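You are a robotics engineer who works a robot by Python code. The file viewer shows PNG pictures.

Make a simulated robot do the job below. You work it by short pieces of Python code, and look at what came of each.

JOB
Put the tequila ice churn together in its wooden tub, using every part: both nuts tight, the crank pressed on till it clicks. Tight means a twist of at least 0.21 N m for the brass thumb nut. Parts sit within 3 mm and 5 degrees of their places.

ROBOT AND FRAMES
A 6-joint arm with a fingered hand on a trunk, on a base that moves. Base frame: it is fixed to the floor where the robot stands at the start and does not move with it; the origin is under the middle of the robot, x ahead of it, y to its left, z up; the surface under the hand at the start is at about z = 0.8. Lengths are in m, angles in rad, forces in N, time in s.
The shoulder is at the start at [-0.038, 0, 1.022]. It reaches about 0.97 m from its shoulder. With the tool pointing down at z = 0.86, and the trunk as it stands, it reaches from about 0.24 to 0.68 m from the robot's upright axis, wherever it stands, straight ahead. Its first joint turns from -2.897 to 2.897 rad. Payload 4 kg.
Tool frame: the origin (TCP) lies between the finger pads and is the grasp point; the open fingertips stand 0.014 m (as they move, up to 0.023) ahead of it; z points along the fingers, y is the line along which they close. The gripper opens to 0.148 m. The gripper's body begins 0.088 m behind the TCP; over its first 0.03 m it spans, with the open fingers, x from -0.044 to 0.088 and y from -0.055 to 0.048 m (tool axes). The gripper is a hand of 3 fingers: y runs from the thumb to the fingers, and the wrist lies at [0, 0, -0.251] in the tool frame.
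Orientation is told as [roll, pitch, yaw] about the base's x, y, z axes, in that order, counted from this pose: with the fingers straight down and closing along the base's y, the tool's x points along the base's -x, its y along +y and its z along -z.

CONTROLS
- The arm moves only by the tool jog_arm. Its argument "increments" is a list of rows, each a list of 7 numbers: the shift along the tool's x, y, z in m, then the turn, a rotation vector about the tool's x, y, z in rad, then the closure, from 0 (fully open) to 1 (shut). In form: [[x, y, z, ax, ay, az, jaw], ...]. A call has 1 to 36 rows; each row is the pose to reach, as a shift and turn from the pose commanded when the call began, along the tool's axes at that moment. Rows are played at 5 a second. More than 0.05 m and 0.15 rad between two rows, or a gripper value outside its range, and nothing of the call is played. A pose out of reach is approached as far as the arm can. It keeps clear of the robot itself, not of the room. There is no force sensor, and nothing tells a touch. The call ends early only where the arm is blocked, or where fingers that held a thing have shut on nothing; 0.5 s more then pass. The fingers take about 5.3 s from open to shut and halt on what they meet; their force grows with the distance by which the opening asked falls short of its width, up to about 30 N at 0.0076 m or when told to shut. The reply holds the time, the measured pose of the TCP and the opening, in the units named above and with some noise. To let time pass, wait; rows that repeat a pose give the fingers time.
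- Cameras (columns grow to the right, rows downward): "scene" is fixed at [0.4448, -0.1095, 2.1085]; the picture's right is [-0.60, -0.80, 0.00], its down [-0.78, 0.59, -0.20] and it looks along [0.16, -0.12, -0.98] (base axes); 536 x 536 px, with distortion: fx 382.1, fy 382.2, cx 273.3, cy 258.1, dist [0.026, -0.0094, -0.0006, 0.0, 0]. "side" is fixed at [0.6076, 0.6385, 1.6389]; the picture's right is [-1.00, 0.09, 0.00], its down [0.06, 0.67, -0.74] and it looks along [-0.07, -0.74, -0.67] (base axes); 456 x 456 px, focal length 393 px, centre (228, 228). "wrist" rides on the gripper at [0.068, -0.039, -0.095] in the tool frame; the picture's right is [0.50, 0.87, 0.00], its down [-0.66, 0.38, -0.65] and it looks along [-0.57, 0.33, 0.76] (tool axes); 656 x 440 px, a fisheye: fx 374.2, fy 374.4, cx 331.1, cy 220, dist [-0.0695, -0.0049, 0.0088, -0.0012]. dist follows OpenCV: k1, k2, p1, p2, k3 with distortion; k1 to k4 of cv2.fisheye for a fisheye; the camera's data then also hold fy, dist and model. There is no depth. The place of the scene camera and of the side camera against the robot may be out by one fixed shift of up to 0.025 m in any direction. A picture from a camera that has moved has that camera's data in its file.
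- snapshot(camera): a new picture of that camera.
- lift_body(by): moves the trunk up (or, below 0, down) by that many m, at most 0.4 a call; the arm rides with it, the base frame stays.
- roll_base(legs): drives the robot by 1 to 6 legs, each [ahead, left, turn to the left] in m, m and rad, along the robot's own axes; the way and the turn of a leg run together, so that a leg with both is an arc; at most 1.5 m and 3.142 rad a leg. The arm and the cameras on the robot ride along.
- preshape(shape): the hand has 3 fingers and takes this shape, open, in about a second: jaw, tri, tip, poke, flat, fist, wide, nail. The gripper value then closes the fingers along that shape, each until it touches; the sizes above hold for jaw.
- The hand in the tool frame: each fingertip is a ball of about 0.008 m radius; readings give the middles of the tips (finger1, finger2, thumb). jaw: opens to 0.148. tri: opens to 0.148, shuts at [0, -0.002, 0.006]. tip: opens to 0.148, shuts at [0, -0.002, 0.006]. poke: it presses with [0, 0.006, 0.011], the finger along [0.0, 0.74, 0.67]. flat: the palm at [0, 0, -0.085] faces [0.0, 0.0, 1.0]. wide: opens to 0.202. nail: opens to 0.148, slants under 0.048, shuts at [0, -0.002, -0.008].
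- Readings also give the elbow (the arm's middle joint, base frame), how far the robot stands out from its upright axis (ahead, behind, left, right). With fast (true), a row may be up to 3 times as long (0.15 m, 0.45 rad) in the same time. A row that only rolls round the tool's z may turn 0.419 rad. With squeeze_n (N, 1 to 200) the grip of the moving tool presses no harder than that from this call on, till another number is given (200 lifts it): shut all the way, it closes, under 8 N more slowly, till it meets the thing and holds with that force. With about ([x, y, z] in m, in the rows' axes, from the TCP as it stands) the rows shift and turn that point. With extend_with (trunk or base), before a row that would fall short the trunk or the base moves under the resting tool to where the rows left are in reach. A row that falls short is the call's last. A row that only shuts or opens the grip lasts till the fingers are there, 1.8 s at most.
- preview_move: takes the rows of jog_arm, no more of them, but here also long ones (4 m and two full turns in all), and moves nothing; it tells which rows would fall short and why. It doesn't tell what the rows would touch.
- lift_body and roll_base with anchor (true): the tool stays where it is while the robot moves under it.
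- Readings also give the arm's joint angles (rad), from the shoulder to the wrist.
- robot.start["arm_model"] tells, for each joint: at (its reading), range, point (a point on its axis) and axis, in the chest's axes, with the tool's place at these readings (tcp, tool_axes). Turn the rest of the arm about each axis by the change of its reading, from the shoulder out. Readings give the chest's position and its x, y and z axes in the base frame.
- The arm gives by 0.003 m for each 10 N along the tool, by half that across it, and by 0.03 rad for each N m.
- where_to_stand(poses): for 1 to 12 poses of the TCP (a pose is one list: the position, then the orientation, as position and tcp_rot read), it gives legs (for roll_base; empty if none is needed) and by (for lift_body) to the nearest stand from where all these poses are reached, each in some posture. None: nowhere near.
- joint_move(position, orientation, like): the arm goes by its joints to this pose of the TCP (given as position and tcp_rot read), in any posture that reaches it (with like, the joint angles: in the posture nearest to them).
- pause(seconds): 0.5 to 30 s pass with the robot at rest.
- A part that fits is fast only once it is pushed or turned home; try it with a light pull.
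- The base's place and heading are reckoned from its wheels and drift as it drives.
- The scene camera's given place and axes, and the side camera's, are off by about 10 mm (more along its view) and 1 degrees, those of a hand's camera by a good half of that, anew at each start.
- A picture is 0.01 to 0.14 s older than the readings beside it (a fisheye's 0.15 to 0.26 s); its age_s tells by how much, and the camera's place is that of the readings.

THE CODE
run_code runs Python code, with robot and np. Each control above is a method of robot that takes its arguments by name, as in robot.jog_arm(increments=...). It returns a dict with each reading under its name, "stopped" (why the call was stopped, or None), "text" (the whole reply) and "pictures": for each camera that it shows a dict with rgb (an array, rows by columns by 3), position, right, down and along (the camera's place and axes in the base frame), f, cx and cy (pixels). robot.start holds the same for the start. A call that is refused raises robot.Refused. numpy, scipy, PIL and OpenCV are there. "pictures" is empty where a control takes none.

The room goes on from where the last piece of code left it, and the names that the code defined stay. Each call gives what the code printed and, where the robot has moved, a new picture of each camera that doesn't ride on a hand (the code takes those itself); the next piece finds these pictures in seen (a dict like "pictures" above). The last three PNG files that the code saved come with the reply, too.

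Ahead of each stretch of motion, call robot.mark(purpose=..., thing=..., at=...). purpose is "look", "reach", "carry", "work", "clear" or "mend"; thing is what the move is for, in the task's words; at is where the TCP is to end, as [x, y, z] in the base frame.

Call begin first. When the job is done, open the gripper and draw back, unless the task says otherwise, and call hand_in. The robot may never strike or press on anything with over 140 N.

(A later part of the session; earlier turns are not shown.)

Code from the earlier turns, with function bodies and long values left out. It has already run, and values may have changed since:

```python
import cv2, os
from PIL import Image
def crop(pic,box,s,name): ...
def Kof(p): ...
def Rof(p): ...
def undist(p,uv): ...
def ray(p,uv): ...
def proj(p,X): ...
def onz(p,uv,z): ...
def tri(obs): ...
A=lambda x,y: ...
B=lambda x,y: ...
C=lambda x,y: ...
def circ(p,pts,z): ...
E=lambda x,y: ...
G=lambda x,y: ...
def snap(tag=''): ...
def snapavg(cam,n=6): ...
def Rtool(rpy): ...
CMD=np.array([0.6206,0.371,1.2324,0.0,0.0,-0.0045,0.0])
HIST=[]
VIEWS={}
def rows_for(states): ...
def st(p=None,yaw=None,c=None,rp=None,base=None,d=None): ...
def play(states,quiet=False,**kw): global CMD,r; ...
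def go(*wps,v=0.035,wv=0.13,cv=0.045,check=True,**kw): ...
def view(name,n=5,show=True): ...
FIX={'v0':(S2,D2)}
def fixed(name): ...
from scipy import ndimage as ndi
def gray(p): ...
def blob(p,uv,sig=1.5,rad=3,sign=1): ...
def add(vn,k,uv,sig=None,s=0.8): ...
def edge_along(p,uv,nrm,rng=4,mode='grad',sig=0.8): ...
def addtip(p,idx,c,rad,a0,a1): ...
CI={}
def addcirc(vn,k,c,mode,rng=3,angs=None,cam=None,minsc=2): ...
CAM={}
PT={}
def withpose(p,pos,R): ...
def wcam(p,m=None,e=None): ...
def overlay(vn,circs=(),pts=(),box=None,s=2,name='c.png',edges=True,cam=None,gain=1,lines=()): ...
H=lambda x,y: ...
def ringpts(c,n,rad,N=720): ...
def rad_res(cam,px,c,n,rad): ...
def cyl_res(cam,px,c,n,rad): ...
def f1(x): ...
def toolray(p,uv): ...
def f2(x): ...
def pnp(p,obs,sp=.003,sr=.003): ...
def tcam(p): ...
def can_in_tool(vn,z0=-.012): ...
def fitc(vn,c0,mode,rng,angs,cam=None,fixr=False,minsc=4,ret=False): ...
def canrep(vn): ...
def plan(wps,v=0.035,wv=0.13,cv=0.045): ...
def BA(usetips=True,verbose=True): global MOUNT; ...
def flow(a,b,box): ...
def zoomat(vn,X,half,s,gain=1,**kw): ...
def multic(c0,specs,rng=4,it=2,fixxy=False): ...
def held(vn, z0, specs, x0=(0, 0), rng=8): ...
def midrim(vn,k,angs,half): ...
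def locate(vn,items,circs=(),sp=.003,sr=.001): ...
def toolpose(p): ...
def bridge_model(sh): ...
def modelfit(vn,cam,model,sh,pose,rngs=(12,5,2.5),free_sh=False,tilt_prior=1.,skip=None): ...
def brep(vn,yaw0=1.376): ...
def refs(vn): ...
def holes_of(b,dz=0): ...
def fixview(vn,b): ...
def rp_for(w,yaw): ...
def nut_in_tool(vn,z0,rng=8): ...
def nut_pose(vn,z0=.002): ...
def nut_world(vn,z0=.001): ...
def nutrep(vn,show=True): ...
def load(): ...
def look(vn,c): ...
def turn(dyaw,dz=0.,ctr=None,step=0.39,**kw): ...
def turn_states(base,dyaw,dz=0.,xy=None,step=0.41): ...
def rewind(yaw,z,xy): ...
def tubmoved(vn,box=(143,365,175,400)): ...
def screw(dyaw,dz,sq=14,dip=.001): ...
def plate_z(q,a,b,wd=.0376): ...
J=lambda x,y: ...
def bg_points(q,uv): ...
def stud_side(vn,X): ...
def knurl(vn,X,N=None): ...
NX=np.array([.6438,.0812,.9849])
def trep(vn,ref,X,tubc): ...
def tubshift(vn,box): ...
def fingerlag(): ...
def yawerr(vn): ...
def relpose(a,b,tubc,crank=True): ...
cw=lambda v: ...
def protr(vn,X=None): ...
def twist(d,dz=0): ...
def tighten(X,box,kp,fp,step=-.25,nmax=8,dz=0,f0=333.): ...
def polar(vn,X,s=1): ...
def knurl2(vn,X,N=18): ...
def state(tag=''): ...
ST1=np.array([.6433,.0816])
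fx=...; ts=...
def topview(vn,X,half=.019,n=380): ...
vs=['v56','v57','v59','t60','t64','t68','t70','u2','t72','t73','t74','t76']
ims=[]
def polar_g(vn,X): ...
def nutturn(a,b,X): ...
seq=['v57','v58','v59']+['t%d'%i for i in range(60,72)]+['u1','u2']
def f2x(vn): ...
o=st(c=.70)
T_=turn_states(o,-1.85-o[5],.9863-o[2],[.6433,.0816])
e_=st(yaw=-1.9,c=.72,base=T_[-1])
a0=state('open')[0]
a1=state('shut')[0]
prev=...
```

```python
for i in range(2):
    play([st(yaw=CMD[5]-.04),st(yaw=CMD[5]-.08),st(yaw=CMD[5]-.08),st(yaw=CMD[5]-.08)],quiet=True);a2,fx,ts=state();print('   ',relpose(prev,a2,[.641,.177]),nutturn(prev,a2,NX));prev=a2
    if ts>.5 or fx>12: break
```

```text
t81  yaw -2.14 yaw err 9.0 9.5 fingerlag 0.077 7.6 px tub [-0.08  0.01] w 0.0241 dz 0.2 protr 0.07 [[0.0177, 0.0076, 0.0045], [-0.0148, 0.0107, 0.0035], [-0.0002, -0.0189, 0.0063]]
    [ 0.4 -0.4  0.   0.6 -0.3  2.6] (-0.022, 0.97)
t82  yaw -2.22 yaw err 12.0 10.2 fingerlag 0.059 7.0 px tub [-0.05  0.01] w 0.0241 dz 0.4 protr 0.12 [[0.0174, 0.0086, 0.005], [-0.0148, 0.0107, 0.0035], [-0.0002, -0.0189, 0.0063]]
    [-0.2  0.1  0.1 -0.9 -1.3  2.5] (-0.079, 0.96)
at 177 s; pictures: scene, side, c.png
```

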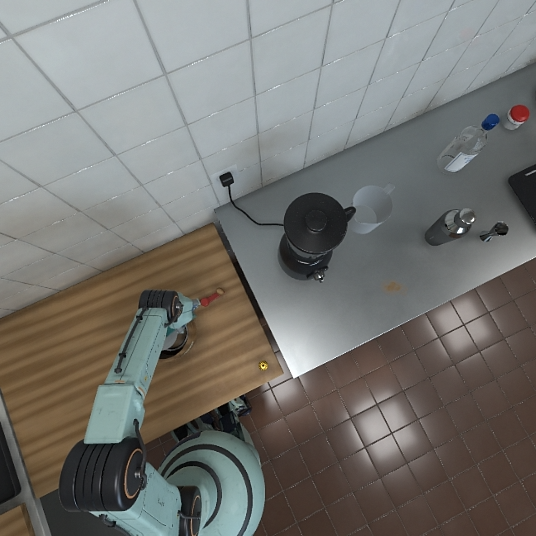

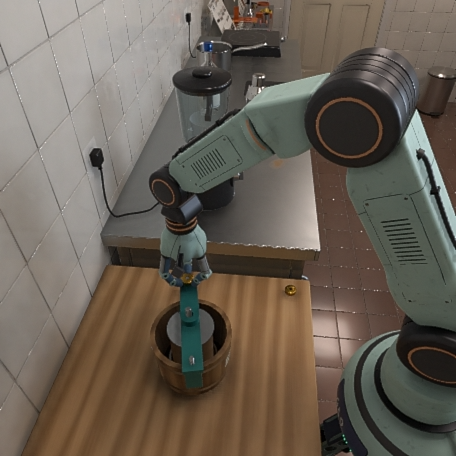

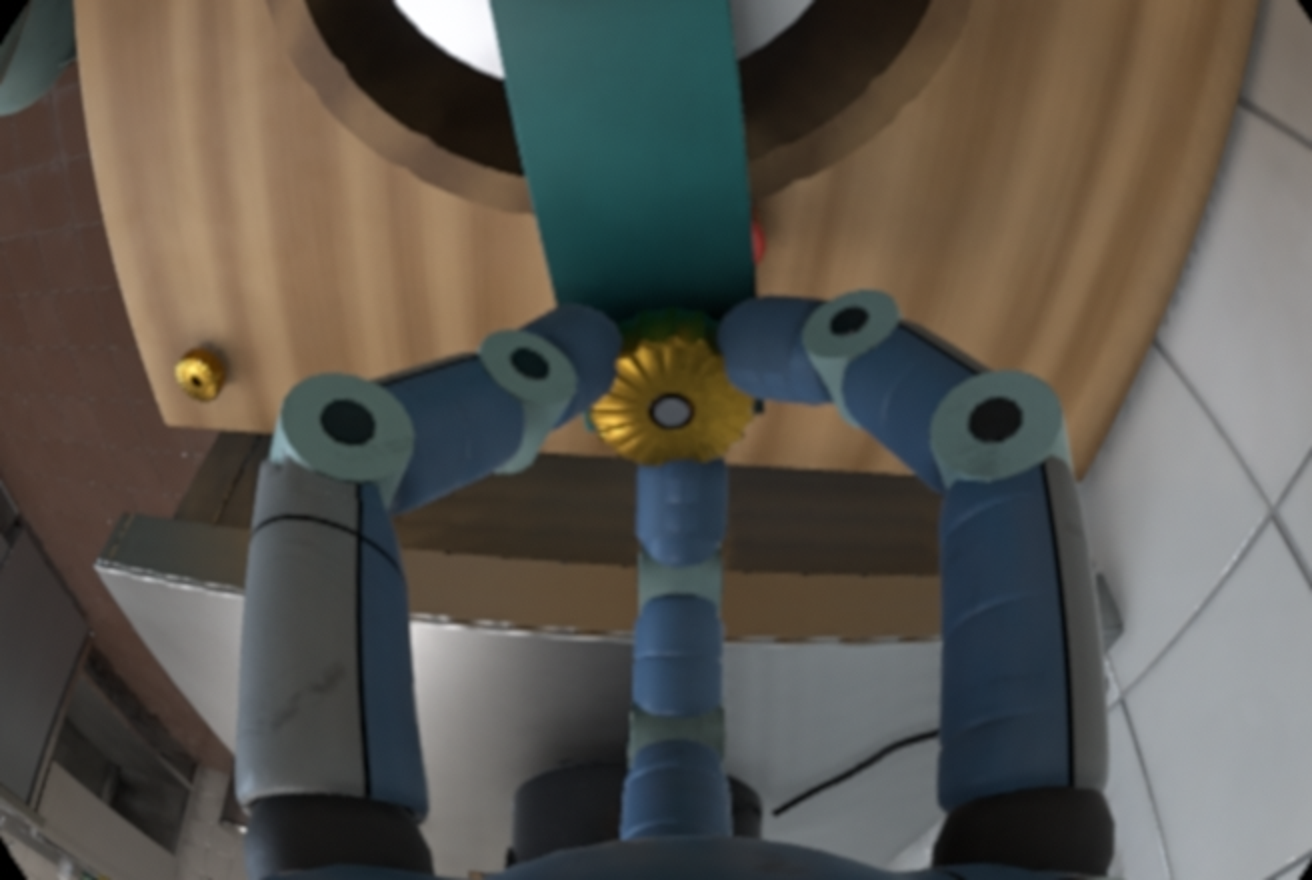

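```python
robot.mark(purpose='clear',thing='brass thumb nut',at=[0.6433,0.0816,1.04])
play([st(c=.70)])
vn=state()[0]
print(relpose('t82',vn,[.641,.177]))
print(PT); print(CI); print(list(VIEWS.keys()))
```

```text
t 178.5 cmd [ 0.6433  0.0816  0.9863  0.      0.     -2.22    0.7   ] 
  err mm [0.8 0.6 0.7] rot [-0.003, -0.001, -2.222] w 0.0464 q [0.609, 0.326, 0.0, 1.878, 0.103, 0.831, -0.028] 
  tips [[0.0265, 0.0153, 0.0049], [-0.0256, 0.0161, 0.0046], [-0.0004, -0.0318, 0.0059]] chest [0.2222, 0.3445, 1.1261] [0.2788, 0.3447, -0.007]
t83  yaw -2.22 yaw err -2.0 -2.1 fingerlag 0.017 1.9 px tub [-0.01 -0.02] w 0.0464 dz 0.6 protr 0.06 [[0.0265, 0.0153, 0.0049], [-0.0256, 0.0161, 0.0046], [-0.0004, -0.0318, 0.0059]]
[  0.5   0.6   1.    0.1  -1.2 -15.3]
{'br1': array([ 0.8252, -0.031 ,  0.8112]), 'br2': array([0.8617, 0.155 , 0.812 ]), 'brc': array([0.8428, 0.0615, 0.8277]), 'hub': array([0.6633, 0.0327, 0.8183]), 'lid': array([ 0.5147, -0.0001,  0.8221]), 'nutA': array([ 0.3806, -0.0028,  0.8151]), 'nutB': array([ 0.7716, -0.0012,  0.8149]), 'shaft': array([0.5192, 0.2487, 0.9835]), 'stud1': array([0.6629, 0.105 , 0.9834]), 'stud2': array([0.6997, 0.2912, 0.9834]), 't1': array([0.9678, 0.2576, 0.9327]), 'tbr': array([ 0.8792, -0.1451,  0.8024]), 't2': array([1.0019, 0.4086, 0.9282]), 't3': array([0.9382, 0.1059, 0.9323]), 'shaft2': array([0.6823, 0.1974, 1.0045])}
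{'can': array([0.8658, 0.2717, 0.9234, 0.0432]), 'ring': array([0.6814, 0.1983, 0.8315, 0.0518]), 'can2': array([0.9327, 0.3478, 0.9174, 0.0422]), 'can3': array([0.6814, 0.1979, 0.939 , 0.0432])}
['v0', 'v1', 'v2', 'W0', 'W1', 'S', 'D', 'v3', 'v3b', 'v4', 'D4', 'S4', 'v5', 'v6', 'v7', 'v8', 'D8', 'S8', 'v9', 'v10', 'v11', 'v12', 'v13', 'v14', 'D11', 'S11', 'v15', 'v16', 'v17', 'v18', 'v19', 'v20', 'v21', 'v22', 'v23', 'v24', 'D20', 'S20', 'v25', 'v26', 'v27', 'v28', 'v29', 'v30', 'v31', 'v32', 'v33', 'v34', 'v35', 'v36', 'Dx', 'Sx', 'v37', 'v38', 'v39', 'v40', 'v41', 'v42', 'v43', 'v44', 'Dy', 'v45', 'v46', 'v47', 'v48', 'v49', 'v50', 'v51', 'v52', 'Dref', 'v53', 'v54', 'v55', 'v56', 'v57', 'v58', 'v59', 't60', 't61', 't62', 't63', 't64', 't65', 't66', 't67', 't68', 't69', 't70', 't71', 'u1', 'u2', 't72', 't73', 't74', 't75', 't76', 't77', 't78', 't79', 't80', 't81', 't82', 't83']
at 179 s; pictures: scene, side, c.png
```

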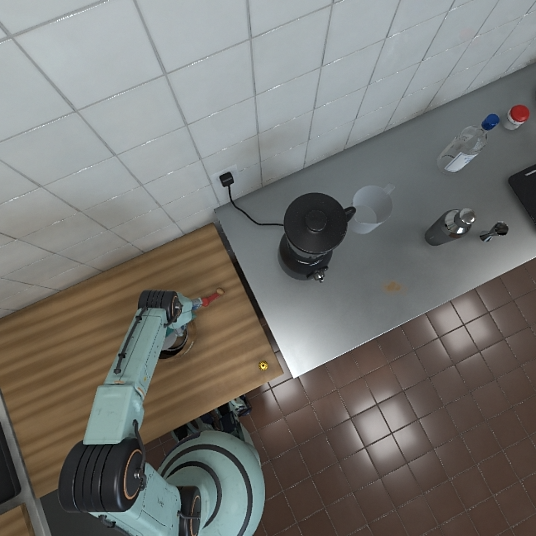

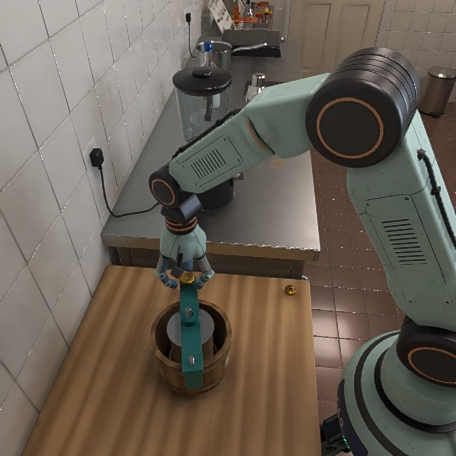

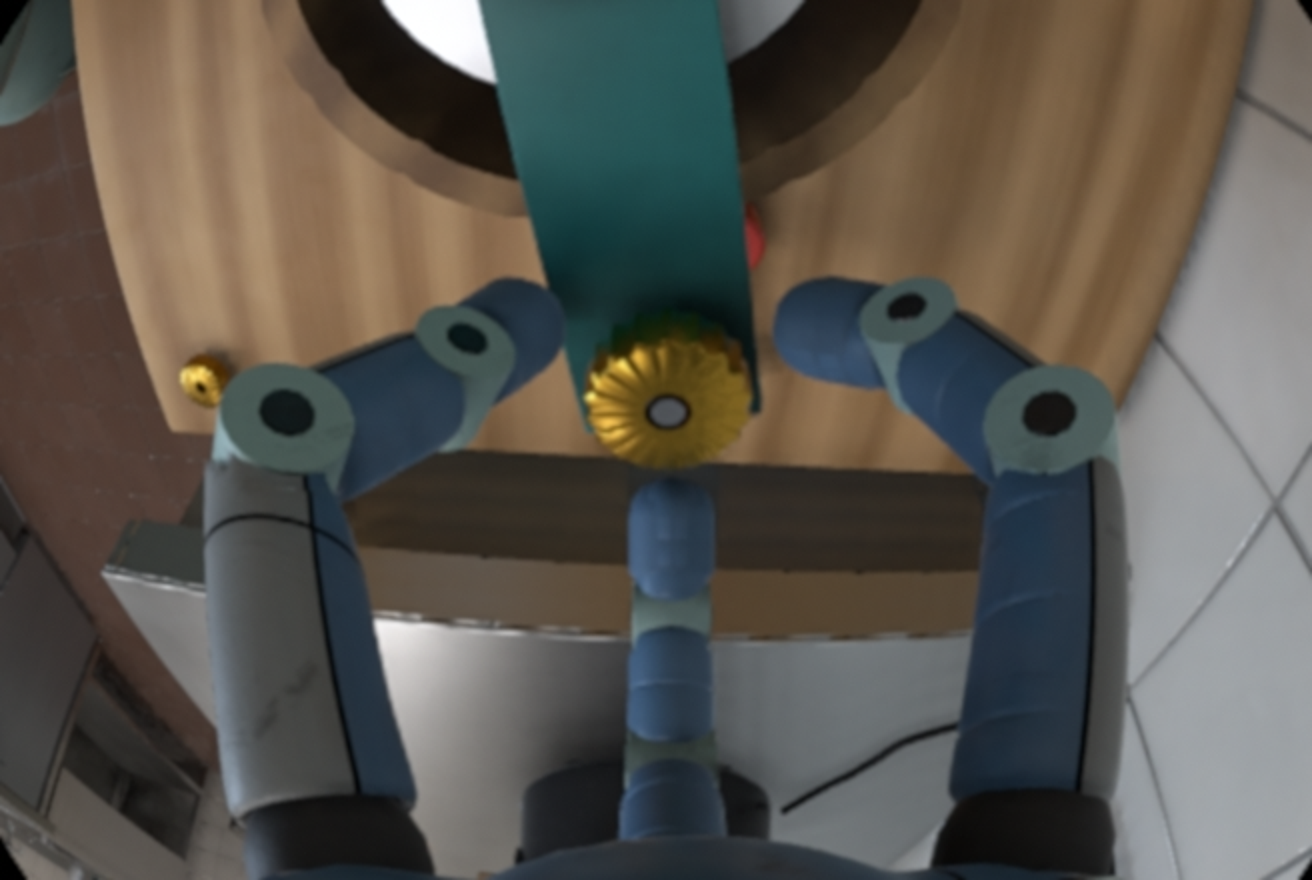

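```python
robot.mark(purpose='reach',thing='second brass thumb nut',at=[0.3806,-0.0028,0.818])
go(st([.640,.080,1.02],-2.18),st([.53,.04,1.01],-1.45),st([.395,.002,.91],-.5),st([.3806,-.0028,.862],-.35),v=.035,wv=.14)
view('n1');fixed('n1')
q=wcam(VIEWS['n1']);print(proj(q,PT['nutA']))
Image.fromarray(zoomat('n1',PT['nutA'],80,5,1.2,circs=[np.r_[PT['nutA'],.0145]],pts=[PT['nutA']])).save('d.png')
```

```text
t 182.5 cmd [ 0.3806 -0.0028  0.862   0.      0.     -0.35    0.7   ] 
  err mm [ 1.1 -0.5  0.6] rot [0.002, 0.004, -0.35] w 0.0464 q [1.21, 0.48, 0.0, 2.274, 0.358, 0.367, -2.77] 
  tips [[0.0265, 0.0153, 0.0049], [-0.0256, 0.0161, 0.0046], [-0.0004, -0.0318, 0.0059]] chest [0.2222, 0.3445, 1.1261] [0.2788, 0.3447, -0.007]
[334.1122 143.7433]
at 183 s; pictures: scene, side, c.png, d.png
```

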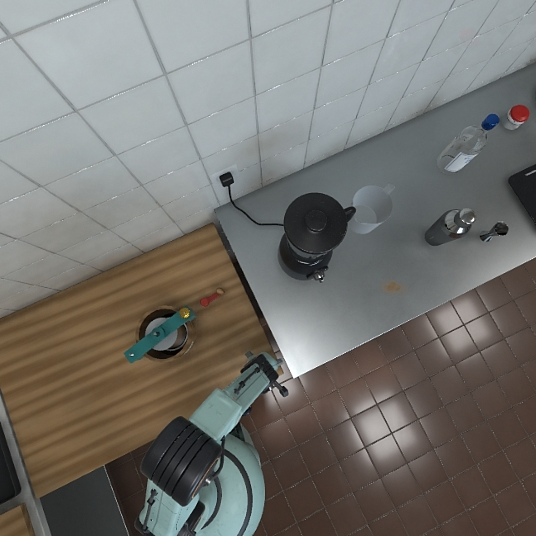

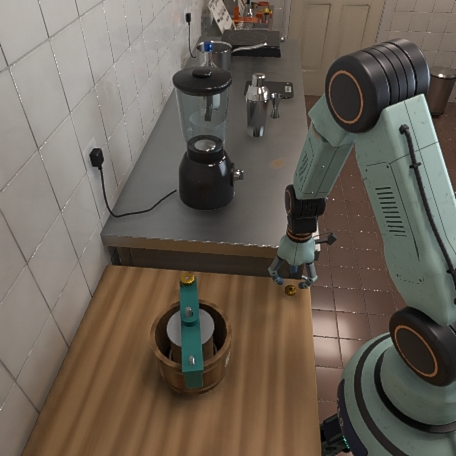

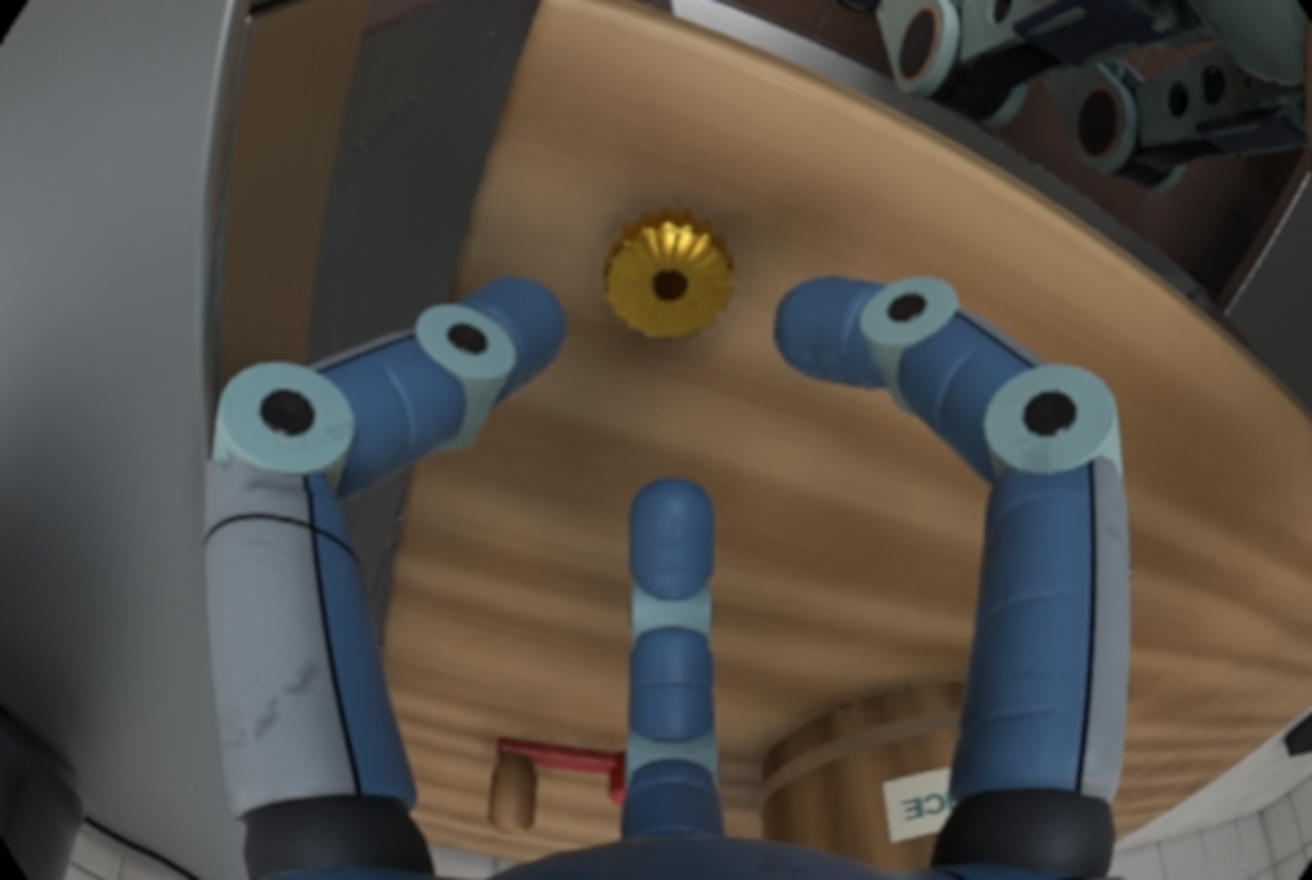

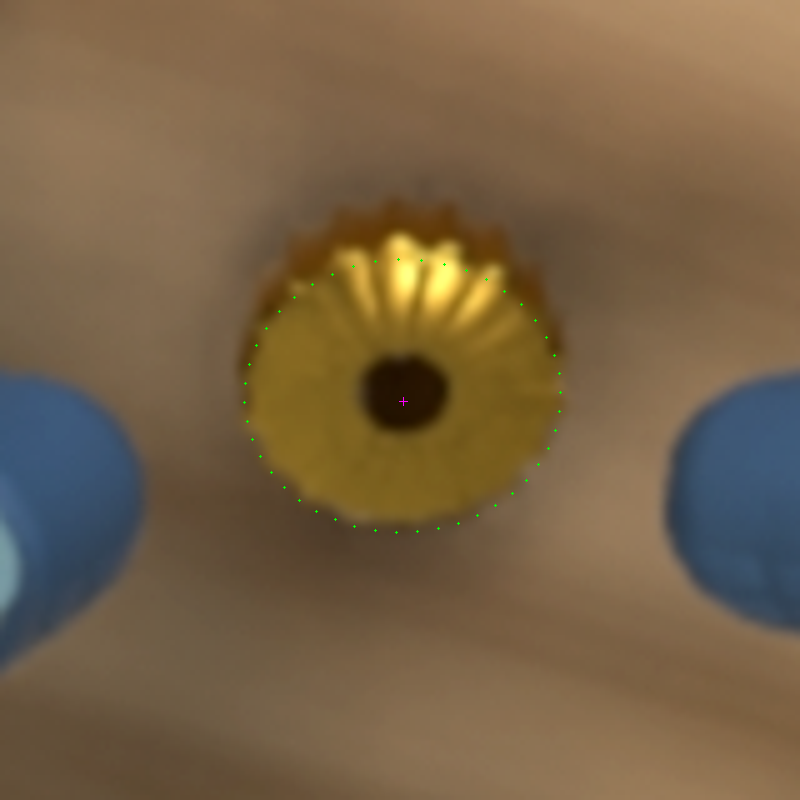

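```python
p=VIEWS['n1'];q=wcam(p)
h=fitc('n1',np.r_[PT['nutA'],.004],'up',4,None);print(h)
u=proj(q,h[0][:3]);ud=blob(FIX['n1'][1],proj(CAM['D'],h[0][:3]),1.4,3)
print(tri([(q,u),(CAM['D'],ud)]))
us=blob(FIX['t83'][0],proj(CAM['S'],h[0][:3]),1.2,2.5);print(tri([(q,u),(CAM['D'],ud),(CAM['S'],us)]))
print(toolpose(p)[0])
VIEWS['Sx'],VIEWS['Dx']=FIX['n1']
S2=np.array([.640,.2714,.984]);S1=np.array([.6438,.0812,.984]);SH=np.array([.6416,.1766,1.003])
Image.fromarray(np.hstack([zoomat(v,[.642,.177,.93],h_,s_,1.4,pts=[S1,S2,SH],circs=[[.6418,.1764,.922,.086]]) for v,h_,s_ in(('Sx',50,7),('Dx',70,5))])).save('c.png')
for i,(c,rr) in enumerate(HIST[-75:]): print(i,np.round(c,4).tolist(),rr['clock'],rr['grip_width'])
```

```text
(array([ 0.3798, -0.0028,  0.8151,  0.004 ]), 36, 0.09)
(array([ 0.3801, -0.0029,  0.8145]), [[-0.2, 0.2], [0.0, 0.0]])
(array([ 0.3802, -0.0029,  0.8145]), [[-0.3, 0.3], [-0.0, 0.0], [0.0, 0.1]])
[ 0.3811 -0.0034  0.862 ]
0 [0.68, 0.198, 1.115, 0.0, 0.0, -1.77, 1.0] 35.7 0.0058
1 [0.6803, 0.2008, 1.0, 0.0, 0.0, -1.77, 1.0] 37.9 0.0056
2 [0.68, 0.2004, 0.9835, 0.0, 0.0, -1.77, 1.0] 39.2 0.0056
3 [0.6797, 0.2004, 0.9805, 0.0, 0.0, -1.77, 1.0] 39.8 0.006
4 [0.6797, 0.2004, 0.9825, 0.0, 0.0, -1.77, 0.8] 41.0 0.0307
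5 [0.6797, 0.2004, 1.035, 0.0, 0.0, -1.77, 0.68] 42.4 0.0469
6 [0.514, 0.0, 0.872, 0.0, 0.0, -1.77, 0.6] 45.7 0.0581
7 [0.5148, -0.0006, 0.8225, 0.0, 0.0, -1.77, 0.68] 47.4 0.048
8 [0.5148, -0.0006, 0.824, 0.0, 0.0, -1.77, 0.92] 48.3 0.0364
9 [0.5148, -0.0006, 0.846, 0.0, 0.0, -1.77, 0.92] 49.8 0.0353
10 [0.53, 0.02, 0.9, 0.0, 0.0, -1.77, 0.92] 51.1 0.0353
11 [0.6809, 0.199, 1.036, 0.0, 0.0, -1.77, 0.92] 53.9 0.0354
12 [0.6814, 0.1991, 1.003, 0.0, 0.0, -1.77, 0.92] 55.4 0.0354
13 [0.6803, 0.1992, 0.9595, 0.0, 0.0, -1.77, 0.92] 57.0 0.0348
14 [0.68, 0.1976, 0.9585, 0.0, 0.0, -1.77, 0.92] 58.0 0.0349
15 [0.6802, 0.1976, 0.9555, 0.0, 0.0, -1.77, 0.92] 58.6 0.035
16 [0.6802, 0.1978, 0.958, 0.0, 0.0, -1.77, 0.68] 60.0 0.0469
17 [0.6805, 0.198, 1.04, 0.0, 0.0, -1.5, 0.62] 61.5 0.0552
18 [0.842, 0.0615, 0.875, 0.0, 0.0, -1.56, 0.57] 64.2 0.063
19 [0.8434, 0.0616, 0.8265, 0.0, 0.0, -1.56, 0.63] 65.7 0.0538
20 [0.8434, 0.0616, 0.8265, 0.0, 0.0, -1.56, 0.9] 67.4 0.0342
21 [0.836, 0.068, 0.875, 0.0, 0.0, -1.56, 0.9] 69.2 0.0343
22 [0.6807, 0.1985, 1.038, 0.0, 0.0, -1.655, 0.9] 72.5 0.0342
23 [0.6822, 0.1992, 1.0125, 0.0, 0.0, -1.633, 0.9] 74.4 0.0347
24 [0.6822, 0.1993, 0.997, -0.007, -0.0184, -1.625, 0.9] 76.3 0.0347
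25 [0.6822, 0.1993, 0.9795, -0.007, -0.0184, -1.627, 0.9] 78.0 0.0349
26 [0.6822, 0.1993, 0.9825, -0.007, -0.0184, -1.627, 0.63] 79.5 0.058
27 [0.6822, 0.1993, 1.04, 0.0, 0.0, -1.3, 0.62] 80.8 0.0552
28 [0.7718, -0.001, 0.862, 0.0, 0.0, -0.5, 0.65] 83.8 0.0519
29 [0.7709, -0.0012, 0.8185, 0.0, 0.0, -0.5, 0.7] 85.1 0.0452
30 [0.7709, -0.0012, 0.8177, 0.0, 0.0, -0.5, 0.95] 86.9 0.0302
31 [0.7709, -0.0012, 0.8477, 0.0, 0.0, -0.5, 0.95] 88.3 0.0305
32 [0.6631, 0.1035, 1.033, 0.0, 0.0, 0.7, 0.95] 91.3 0.0283
33 [0.6629, 0.1045, 0.9975, 0.0, 0.0, 0.7, 0.95] 92.7 0.0293
34 [0.6635, 0.1039, 0.993, 0.0, 0.0, 0.7, 0.95] 93.7 0.0285
35 [0.6635, 0.1039, 0.989, 0.0, 0.0, 0.7, 0.95] 94.8 0.0291
36 [0.6635, 0.1039, 0.9865, 0.0, 0.0, 0.7, 0.95] 95.9 0.029
37 [0.6602, 0.1071, 0.9862, 0.0, 0.0, -2.1, 0.95] 99.0 0.0296
38 [0.6643, 0.105, 0.9856, 0.0, 0.0, -5.0, 0.95] 101.5 0.0305
39 [0.6622, 0.1058, 0.9868, 0.0, 0.0, 0.68, 0.7] 105.9 0.0436
40 [0.6622, 0.1058, 0.9853, 0.0, 0.0, -5.04, 0.95] 110.3 0.0263
41 [0.6624, 0.1057, 0.9858, 0.0, 0.0, 0.68, 0.7] 114.8 0.0453
42 [0.6624, 0.1057, 0.9834, 0.0, 0.0, -5.04, 0.95] 119.3 0.0248
43 [0.6624, 0.1057, 0.9847, 0.0, 0.0, 0.68, 0.7] 123.8 0.0441
44 [0.6624, 0.1057, 0.9823, 0.0, 0.0, -5.04, 0.95] 129.7 0.0062
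45 [0.6418, 0.0817, 1.0074, 0.0, 0.0, 0.0, 0.68] 134.7 0.0477
46 [0.6433, 0.0818, 0.9869, 0.0, 0.0, -0.06, 0.71] 135.8 0.0423
47 [0.6433, 0.0818, 0.9869, 0.0, 0.0, -0.06, 0.95] 137.1 0.0249
48 [0.6433, 0.0818, 0.9869, 0.0, 0.0, -0.18, 0.95] 138.0 0.0251
49 [0.6433, 0.0818, 0.9863, 0.0, 0.0, -0.38, 0.95] 138.9 0.0251
50 [0.6433, 0.0818, 0.9863, 0.0, 0.0, -0.63, 0.95] 140.1 0.0251
51 [0.6433, 0.0818, 0.9863, 0.0, 0.0, -0.88, 0.95] 141.1 0.0252
52 [0.6433, 0.0818, 0.9863, 0.0, 0.0, -1.13, 0.95] 142.2 0.0252
53 [0.6433, 0.0818, 0.9863, 0.0, 0.0, -1.38, 0.95] 143.3 0.0252
54 [0.6433, 0.0818, 0.9863, 0.0, 0.0, -1.63, 0.95] 144.4 0.0252
55 [0.6433, 0.0818, 0.9863, 0.0, 0.0, -1.88, 0.95] 145.5 0.0252
56 [0.6433, 0.0818, 0.9863, 0.0, 0.0, -2.13, 0.95] 146.6 0.0252
57 [0.6433, 0.0818, 0.9863, 0.0, 0.0, -2.23, 0.95] 148.4 0.0258
58 [0.6433, 0.0818, 0.9862, 0.0, 0.0, -2.68, 0.95] 149.6 0.0253
59 [0.6433, 0.0818, 0.9861, 0.0, 0.0, -3.13, 0.95] 150.6 0.0254
60 [0.6433, 0.0818, 0.986, 0.0, 0.0, -3.58, 0.95] 151.9 0.0253
61 [0.6433, 0.0818, 0.986, 0.0, 0.0, -3.58, 0.72] 154.0 0.0434
62 [0.6433, 0.0816, 0.9872, 0.0, 0.0, -5.08, 0.95] 156.9 0.0276
63 [0.6433, 0.0816, 0.9878, 0.0, 0.0, 0.6, 0.7] 161.3 0.0442
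64 [0.6433, 0.0816, 0.9875, 0.0, 0.0, -1.3, 0.95] 164.1 0.0259
65 [0.6433, 0.0816, 0.9872, 0.0, 0.0, -3.2, 0.95] 166.1 0.0256
66 [0.6433, 0.0816, 0.9869, 0.0, 0.0, -5.1, 0.95] 167.9 0.0254
67 [0.6433, 0.0816, 0.9863, 0.0, 0.0, -1.9, 0.72] 171.3 0.0396
68 [0.6433, 0.0816, 0.9863, 0.0, 0.0, -1.9, 1.0] 173.2 0.0244
69 [0.6433, 0.0816, 0.9863, 0.0, 0.0, -1.98, 1.0] 174.3 0.0239
70 [0.6433, 0.0816, 0.9863, 0.0, 0.0, -2.06, 1.0] 175.3 0.0242
71 [0.6433, 0.0816, 0.9863, 0.0, 0.0, -2.14, 1.0] 176.2 0.0241
72 [0.6433, 0.0816, 0.9863, 0.0, 0.0, -2.22, 1.0] 177.1 0.0241
73 [0.6433, 0.0816, 0.9863, 0.0, 0.0, -2.22, 0.7] 178.5 0.0464
74 [0.3806, -0.0028, 0.862, 0.0, 0.0, -0.35, 0.7] 182.5 0.0464
at 183 s; pictures: c.png
```

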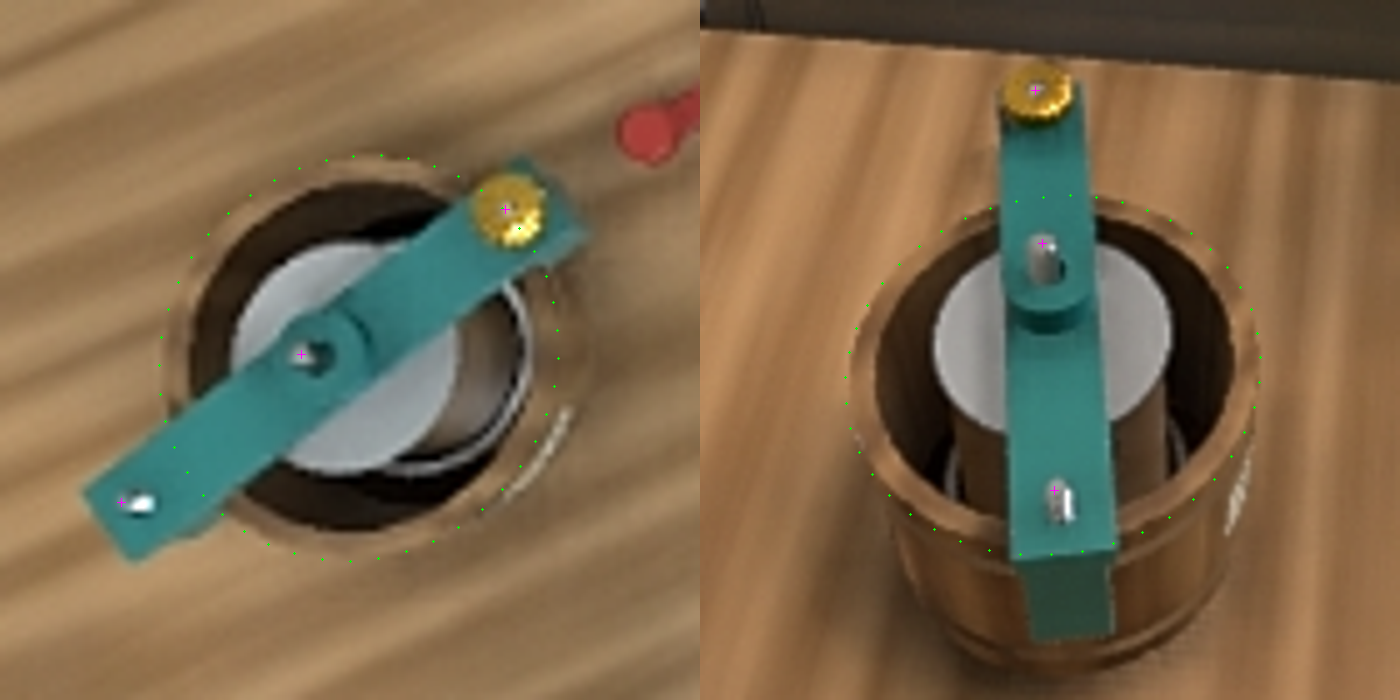

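```python
go(st([.3795,-.0025,.8180],c=.72),v=.02)
play([st(c=.95),st(c=.95)],squeeze_n=14)
N=nutrep('n2');print(load())
```

```text
t 183.9 cmd [ 0.3795 -0.0025  0.818   0.      0.     -0.35    0.72  ] 
  err mm [ 0.9 -0.8  0.4] rot [0.003, 0.006, -0.35] w 0.0413 q [1.196, 0.6, 0.0, 2.264, 0.497, 0.265, -2.902] 
  tips [[0.0241, 0.0141, 0.0057], [-0.0248, 0.0141, 0.0058], [0.0003, -0.0291, 0.0068]] chest [0.2222, 0.3445, 1.1261] [0.2788, 0.3447, -0.007]
t 184.9 cmd [ 0.3795 -0.0025  0.818   0.      0.     -0.35    0.95  ] 
  err mm [ 0.9 -0.9  0.4] rot [0.002, 0.004, -0.35] w 0.0264 q [1.196, 0.6, 0.0, 2.264, 0.499, 0.264, -2.902] 
  tips [[0.0171, 0.0103, 0.0047], [-0.0165, 0.0104, 0.0053], [0.0003, -0.0187, 0.0051]] chest [0.2222, 0.3445, 1.1261] [0.2788, 0.3447, -0.007]
nut (array([ 0.3813, -0.002 ,  0.8156]), [[0.2, -0.2], [-0.0, -0.0]]) in tool [-0.0006  0.0017  0.0024]
(np.float64(0.0), -2.8)
at 185 s; pictures: scene, side, c.png
```

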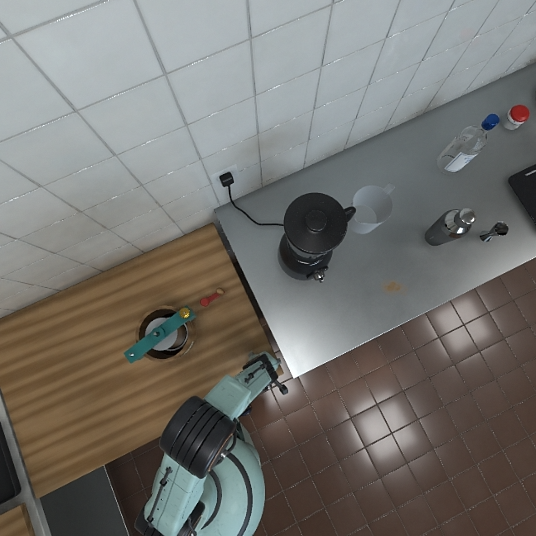

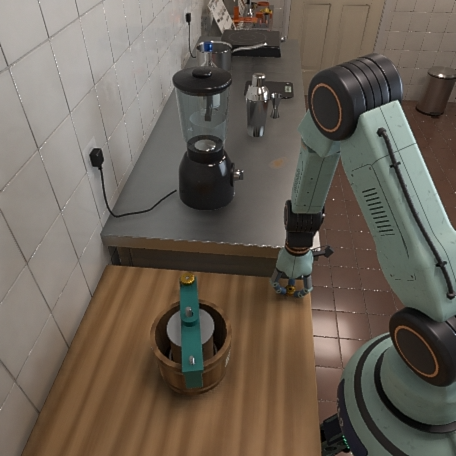

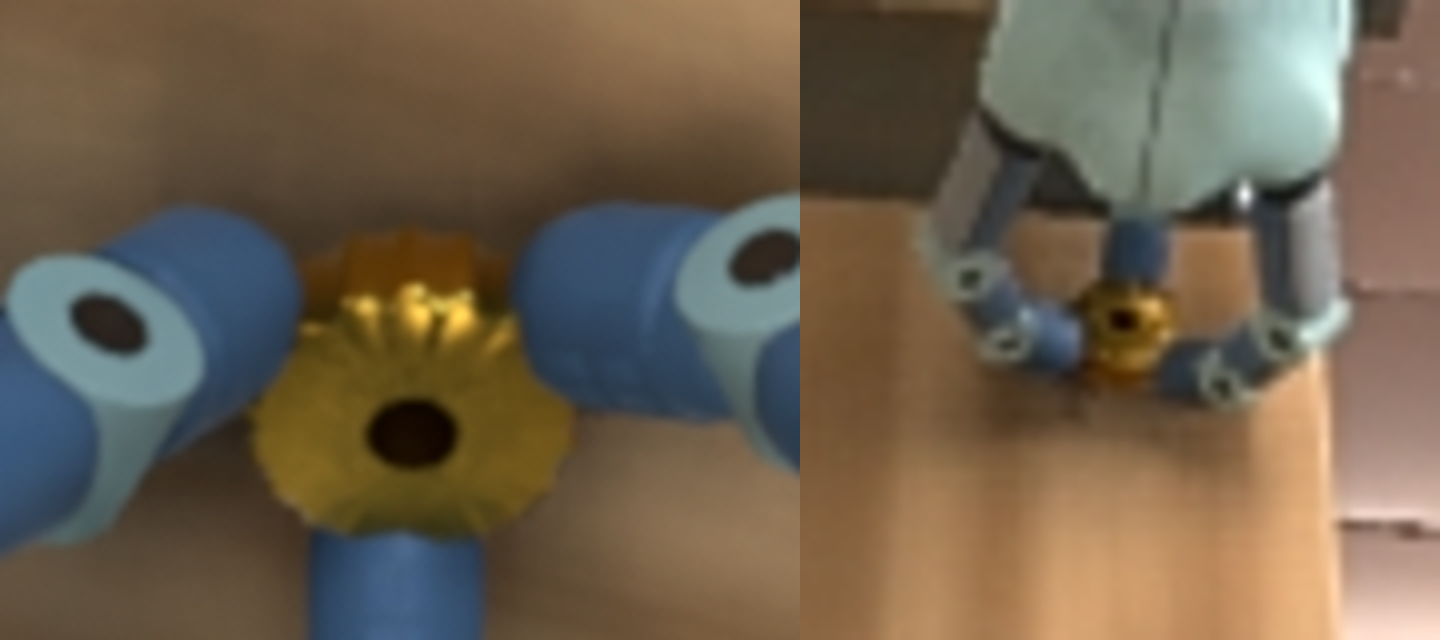

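```python
robot.mark(purpose='carry',thing='second brass thumb nut',at=[0.640,0.2714,0.987])
go(st(d=[0,0,.03],yaw=-.38),st([.44,.09,.99],-.2),st([.56,.20,1.04],0.0),v=.03)
N=nutrep('n3');print(load())
for vn in ['n2','n3']: print(nut_in_tool(vn,.0015))
```

```text
t 188.4 cmd [ 0.56  0.2   1.04  0.    0.   -0.    0.95] 
  err mm [ 0.1 -0.2  0.1] rot [0.002, 0.002, 0.003] w 0.0262 q [0.469, -0.07, 0.0, 2.248, 0.084, 0.845, -2.1] 
  tips [[0.0171, 0.0103, 0.0047], [-0.0165, 0.0104, 0.0053], [0.0003, -0.0187, 0.0051]] chest [0.2222, 0.3445, 1.1261] [0.2788, 0.3447, -0.007]
nut (array([0.5599, 0.2012, 1.039 ]), [[1.0, -0.7], [-0.2, -0.1]]) in tool [0.0007 0.0016 0.0009]
(np.float64(-0.5), -2.8)
((array([-0.    ,  0.0013,  0.0015,  0.0041]), 36, 0.04), (np.float64(337.6638849818113), np.float64(207.710385754674)))
((array([-0.0002,  0.0017,  0.0015,  0.0041]), 36, 0.04), (np.float64(338.4638849818113), np.float64(208.510385754674)))
at 188 s; pictures: scene, side, c.png
```

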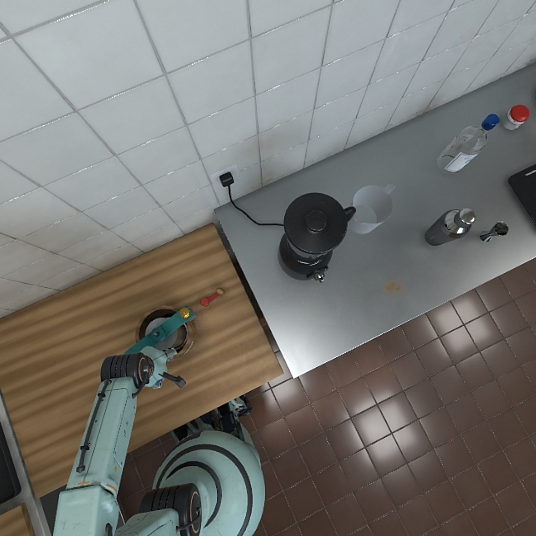

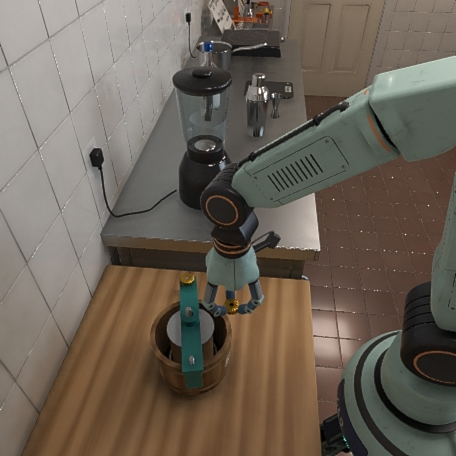

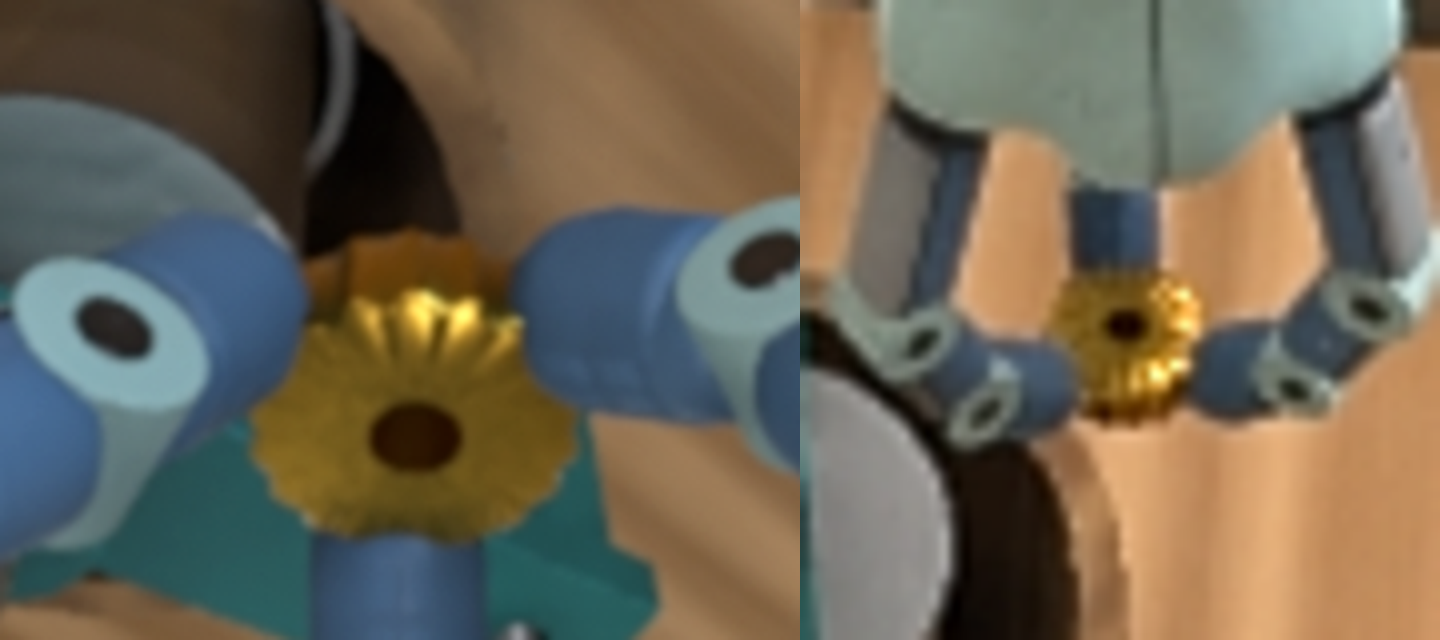

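```python
VIEWS['Sx'],VIEWS['Dx']=FIX['n1']
overlay('n3',pts=[S1,S2,SH],s=2,gain=1.2)
Image.fromarray(np.vstack([np.hstack([zoomat(v,X,h_,s_,1.4,pts=[X]) for v,h_,s_ in(('n3',25,8),('Sx',10,20),('Dx',10,20))]) for X in (S2,SH)])).save('d.png')
```

```text
at 188 s; pictures: c.png, d.png
```

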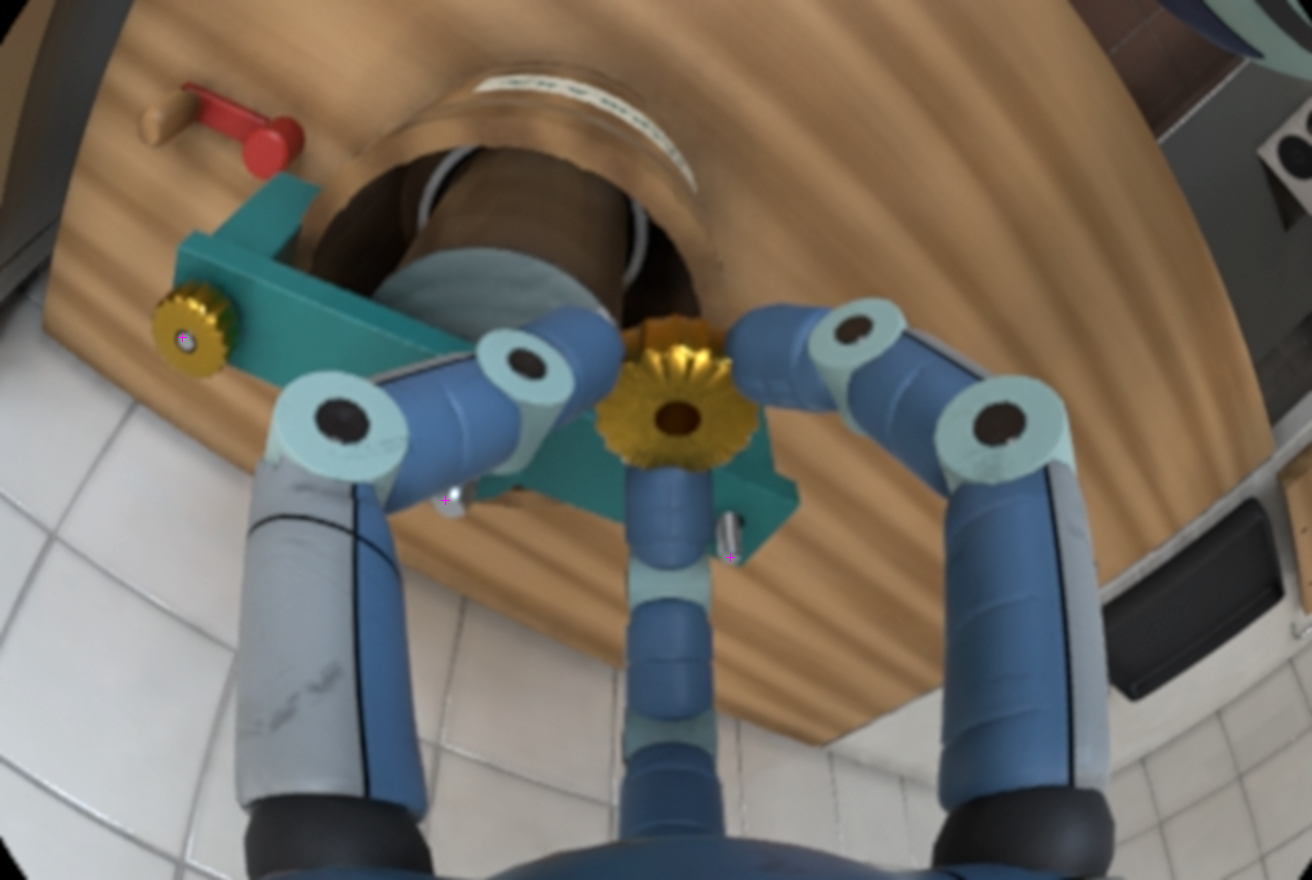

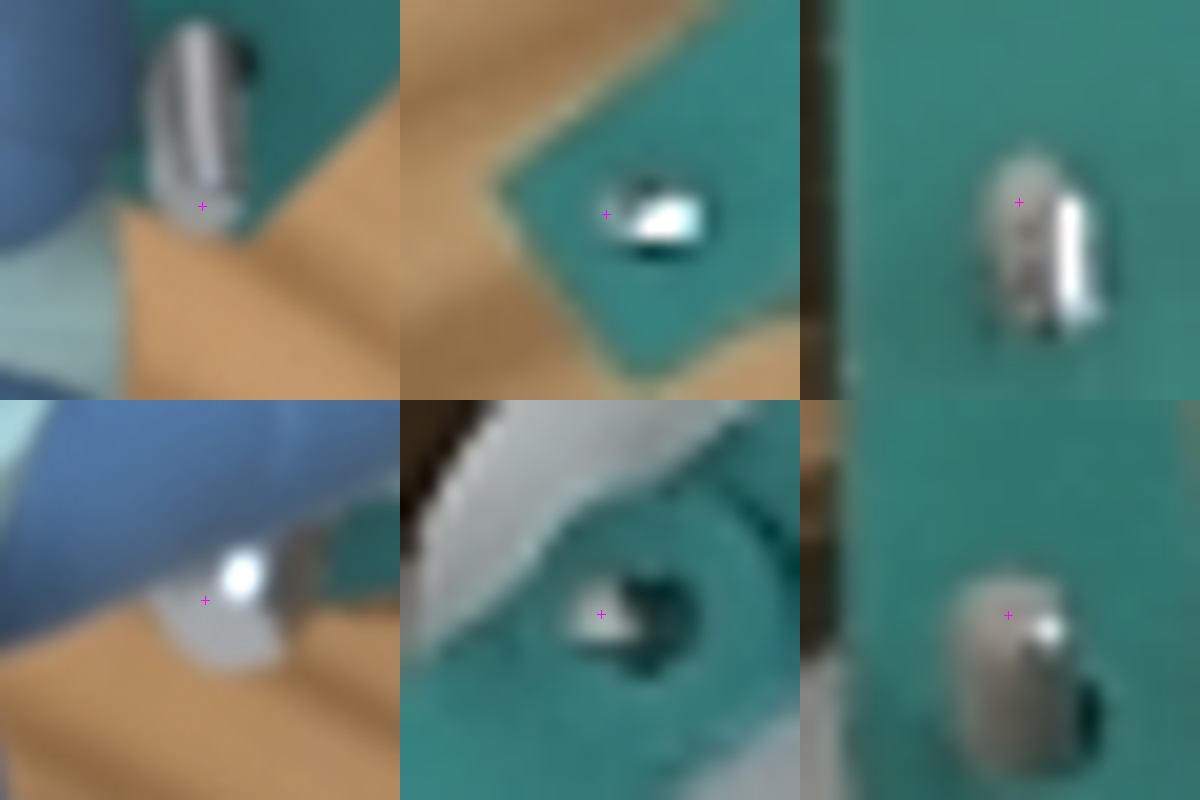

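```python
go(st([.632,.263,1.037],1.02),st([.6403,.2699,1.033],1.05))
view('n4');fixed('n4');VIEWS['Dx']=FIX['n4'][1]
S2=np.array([.6395,.2707,.984])
Image.fromarray(np.hstack([overlay('n4',pts=[S2],box=(275,115,395,245),s=6,gain=1.2,name=None,edges=False),zoomat('Dx',S2+[0,0,.02],39,10,1.4,pts=[S2])])).save('d.png')
print(nut_in_tool('n4',.0015),toolpose(VIEWS['n4'])[0],load())
```

```text
t 191.3 cmd [0.6403 0.2699 1.033  0.     0.     1.05   0.95  ] 
  err mm [0.4 2.  1.4] rot [0.002, -0.004, 1.047] w 0.0262 q [0.199, 0.061, 0.0, 2.089, 0.042, 0.86, -2.845] 
  tips [[0.0171, 0.0103, 0.0047], [-0.0165, 0.0104, 0.0053], [0.0003, -0.0187, 0.0051]] chest [0.2221, 0.3445, 1.1261] [0.2788, 0.3447, -0.007]
((array([-0.0002,  0.0017,  0.0015,  0.0042]), 36, 0.04), (np.float64(339.26388498181126), np.float64(208.510385754674))) [0.6406 0.2703 1.0334] (np.float64(0.8), -1.8)
at 191 s; pictures: scene, side, c.png, d.png
```

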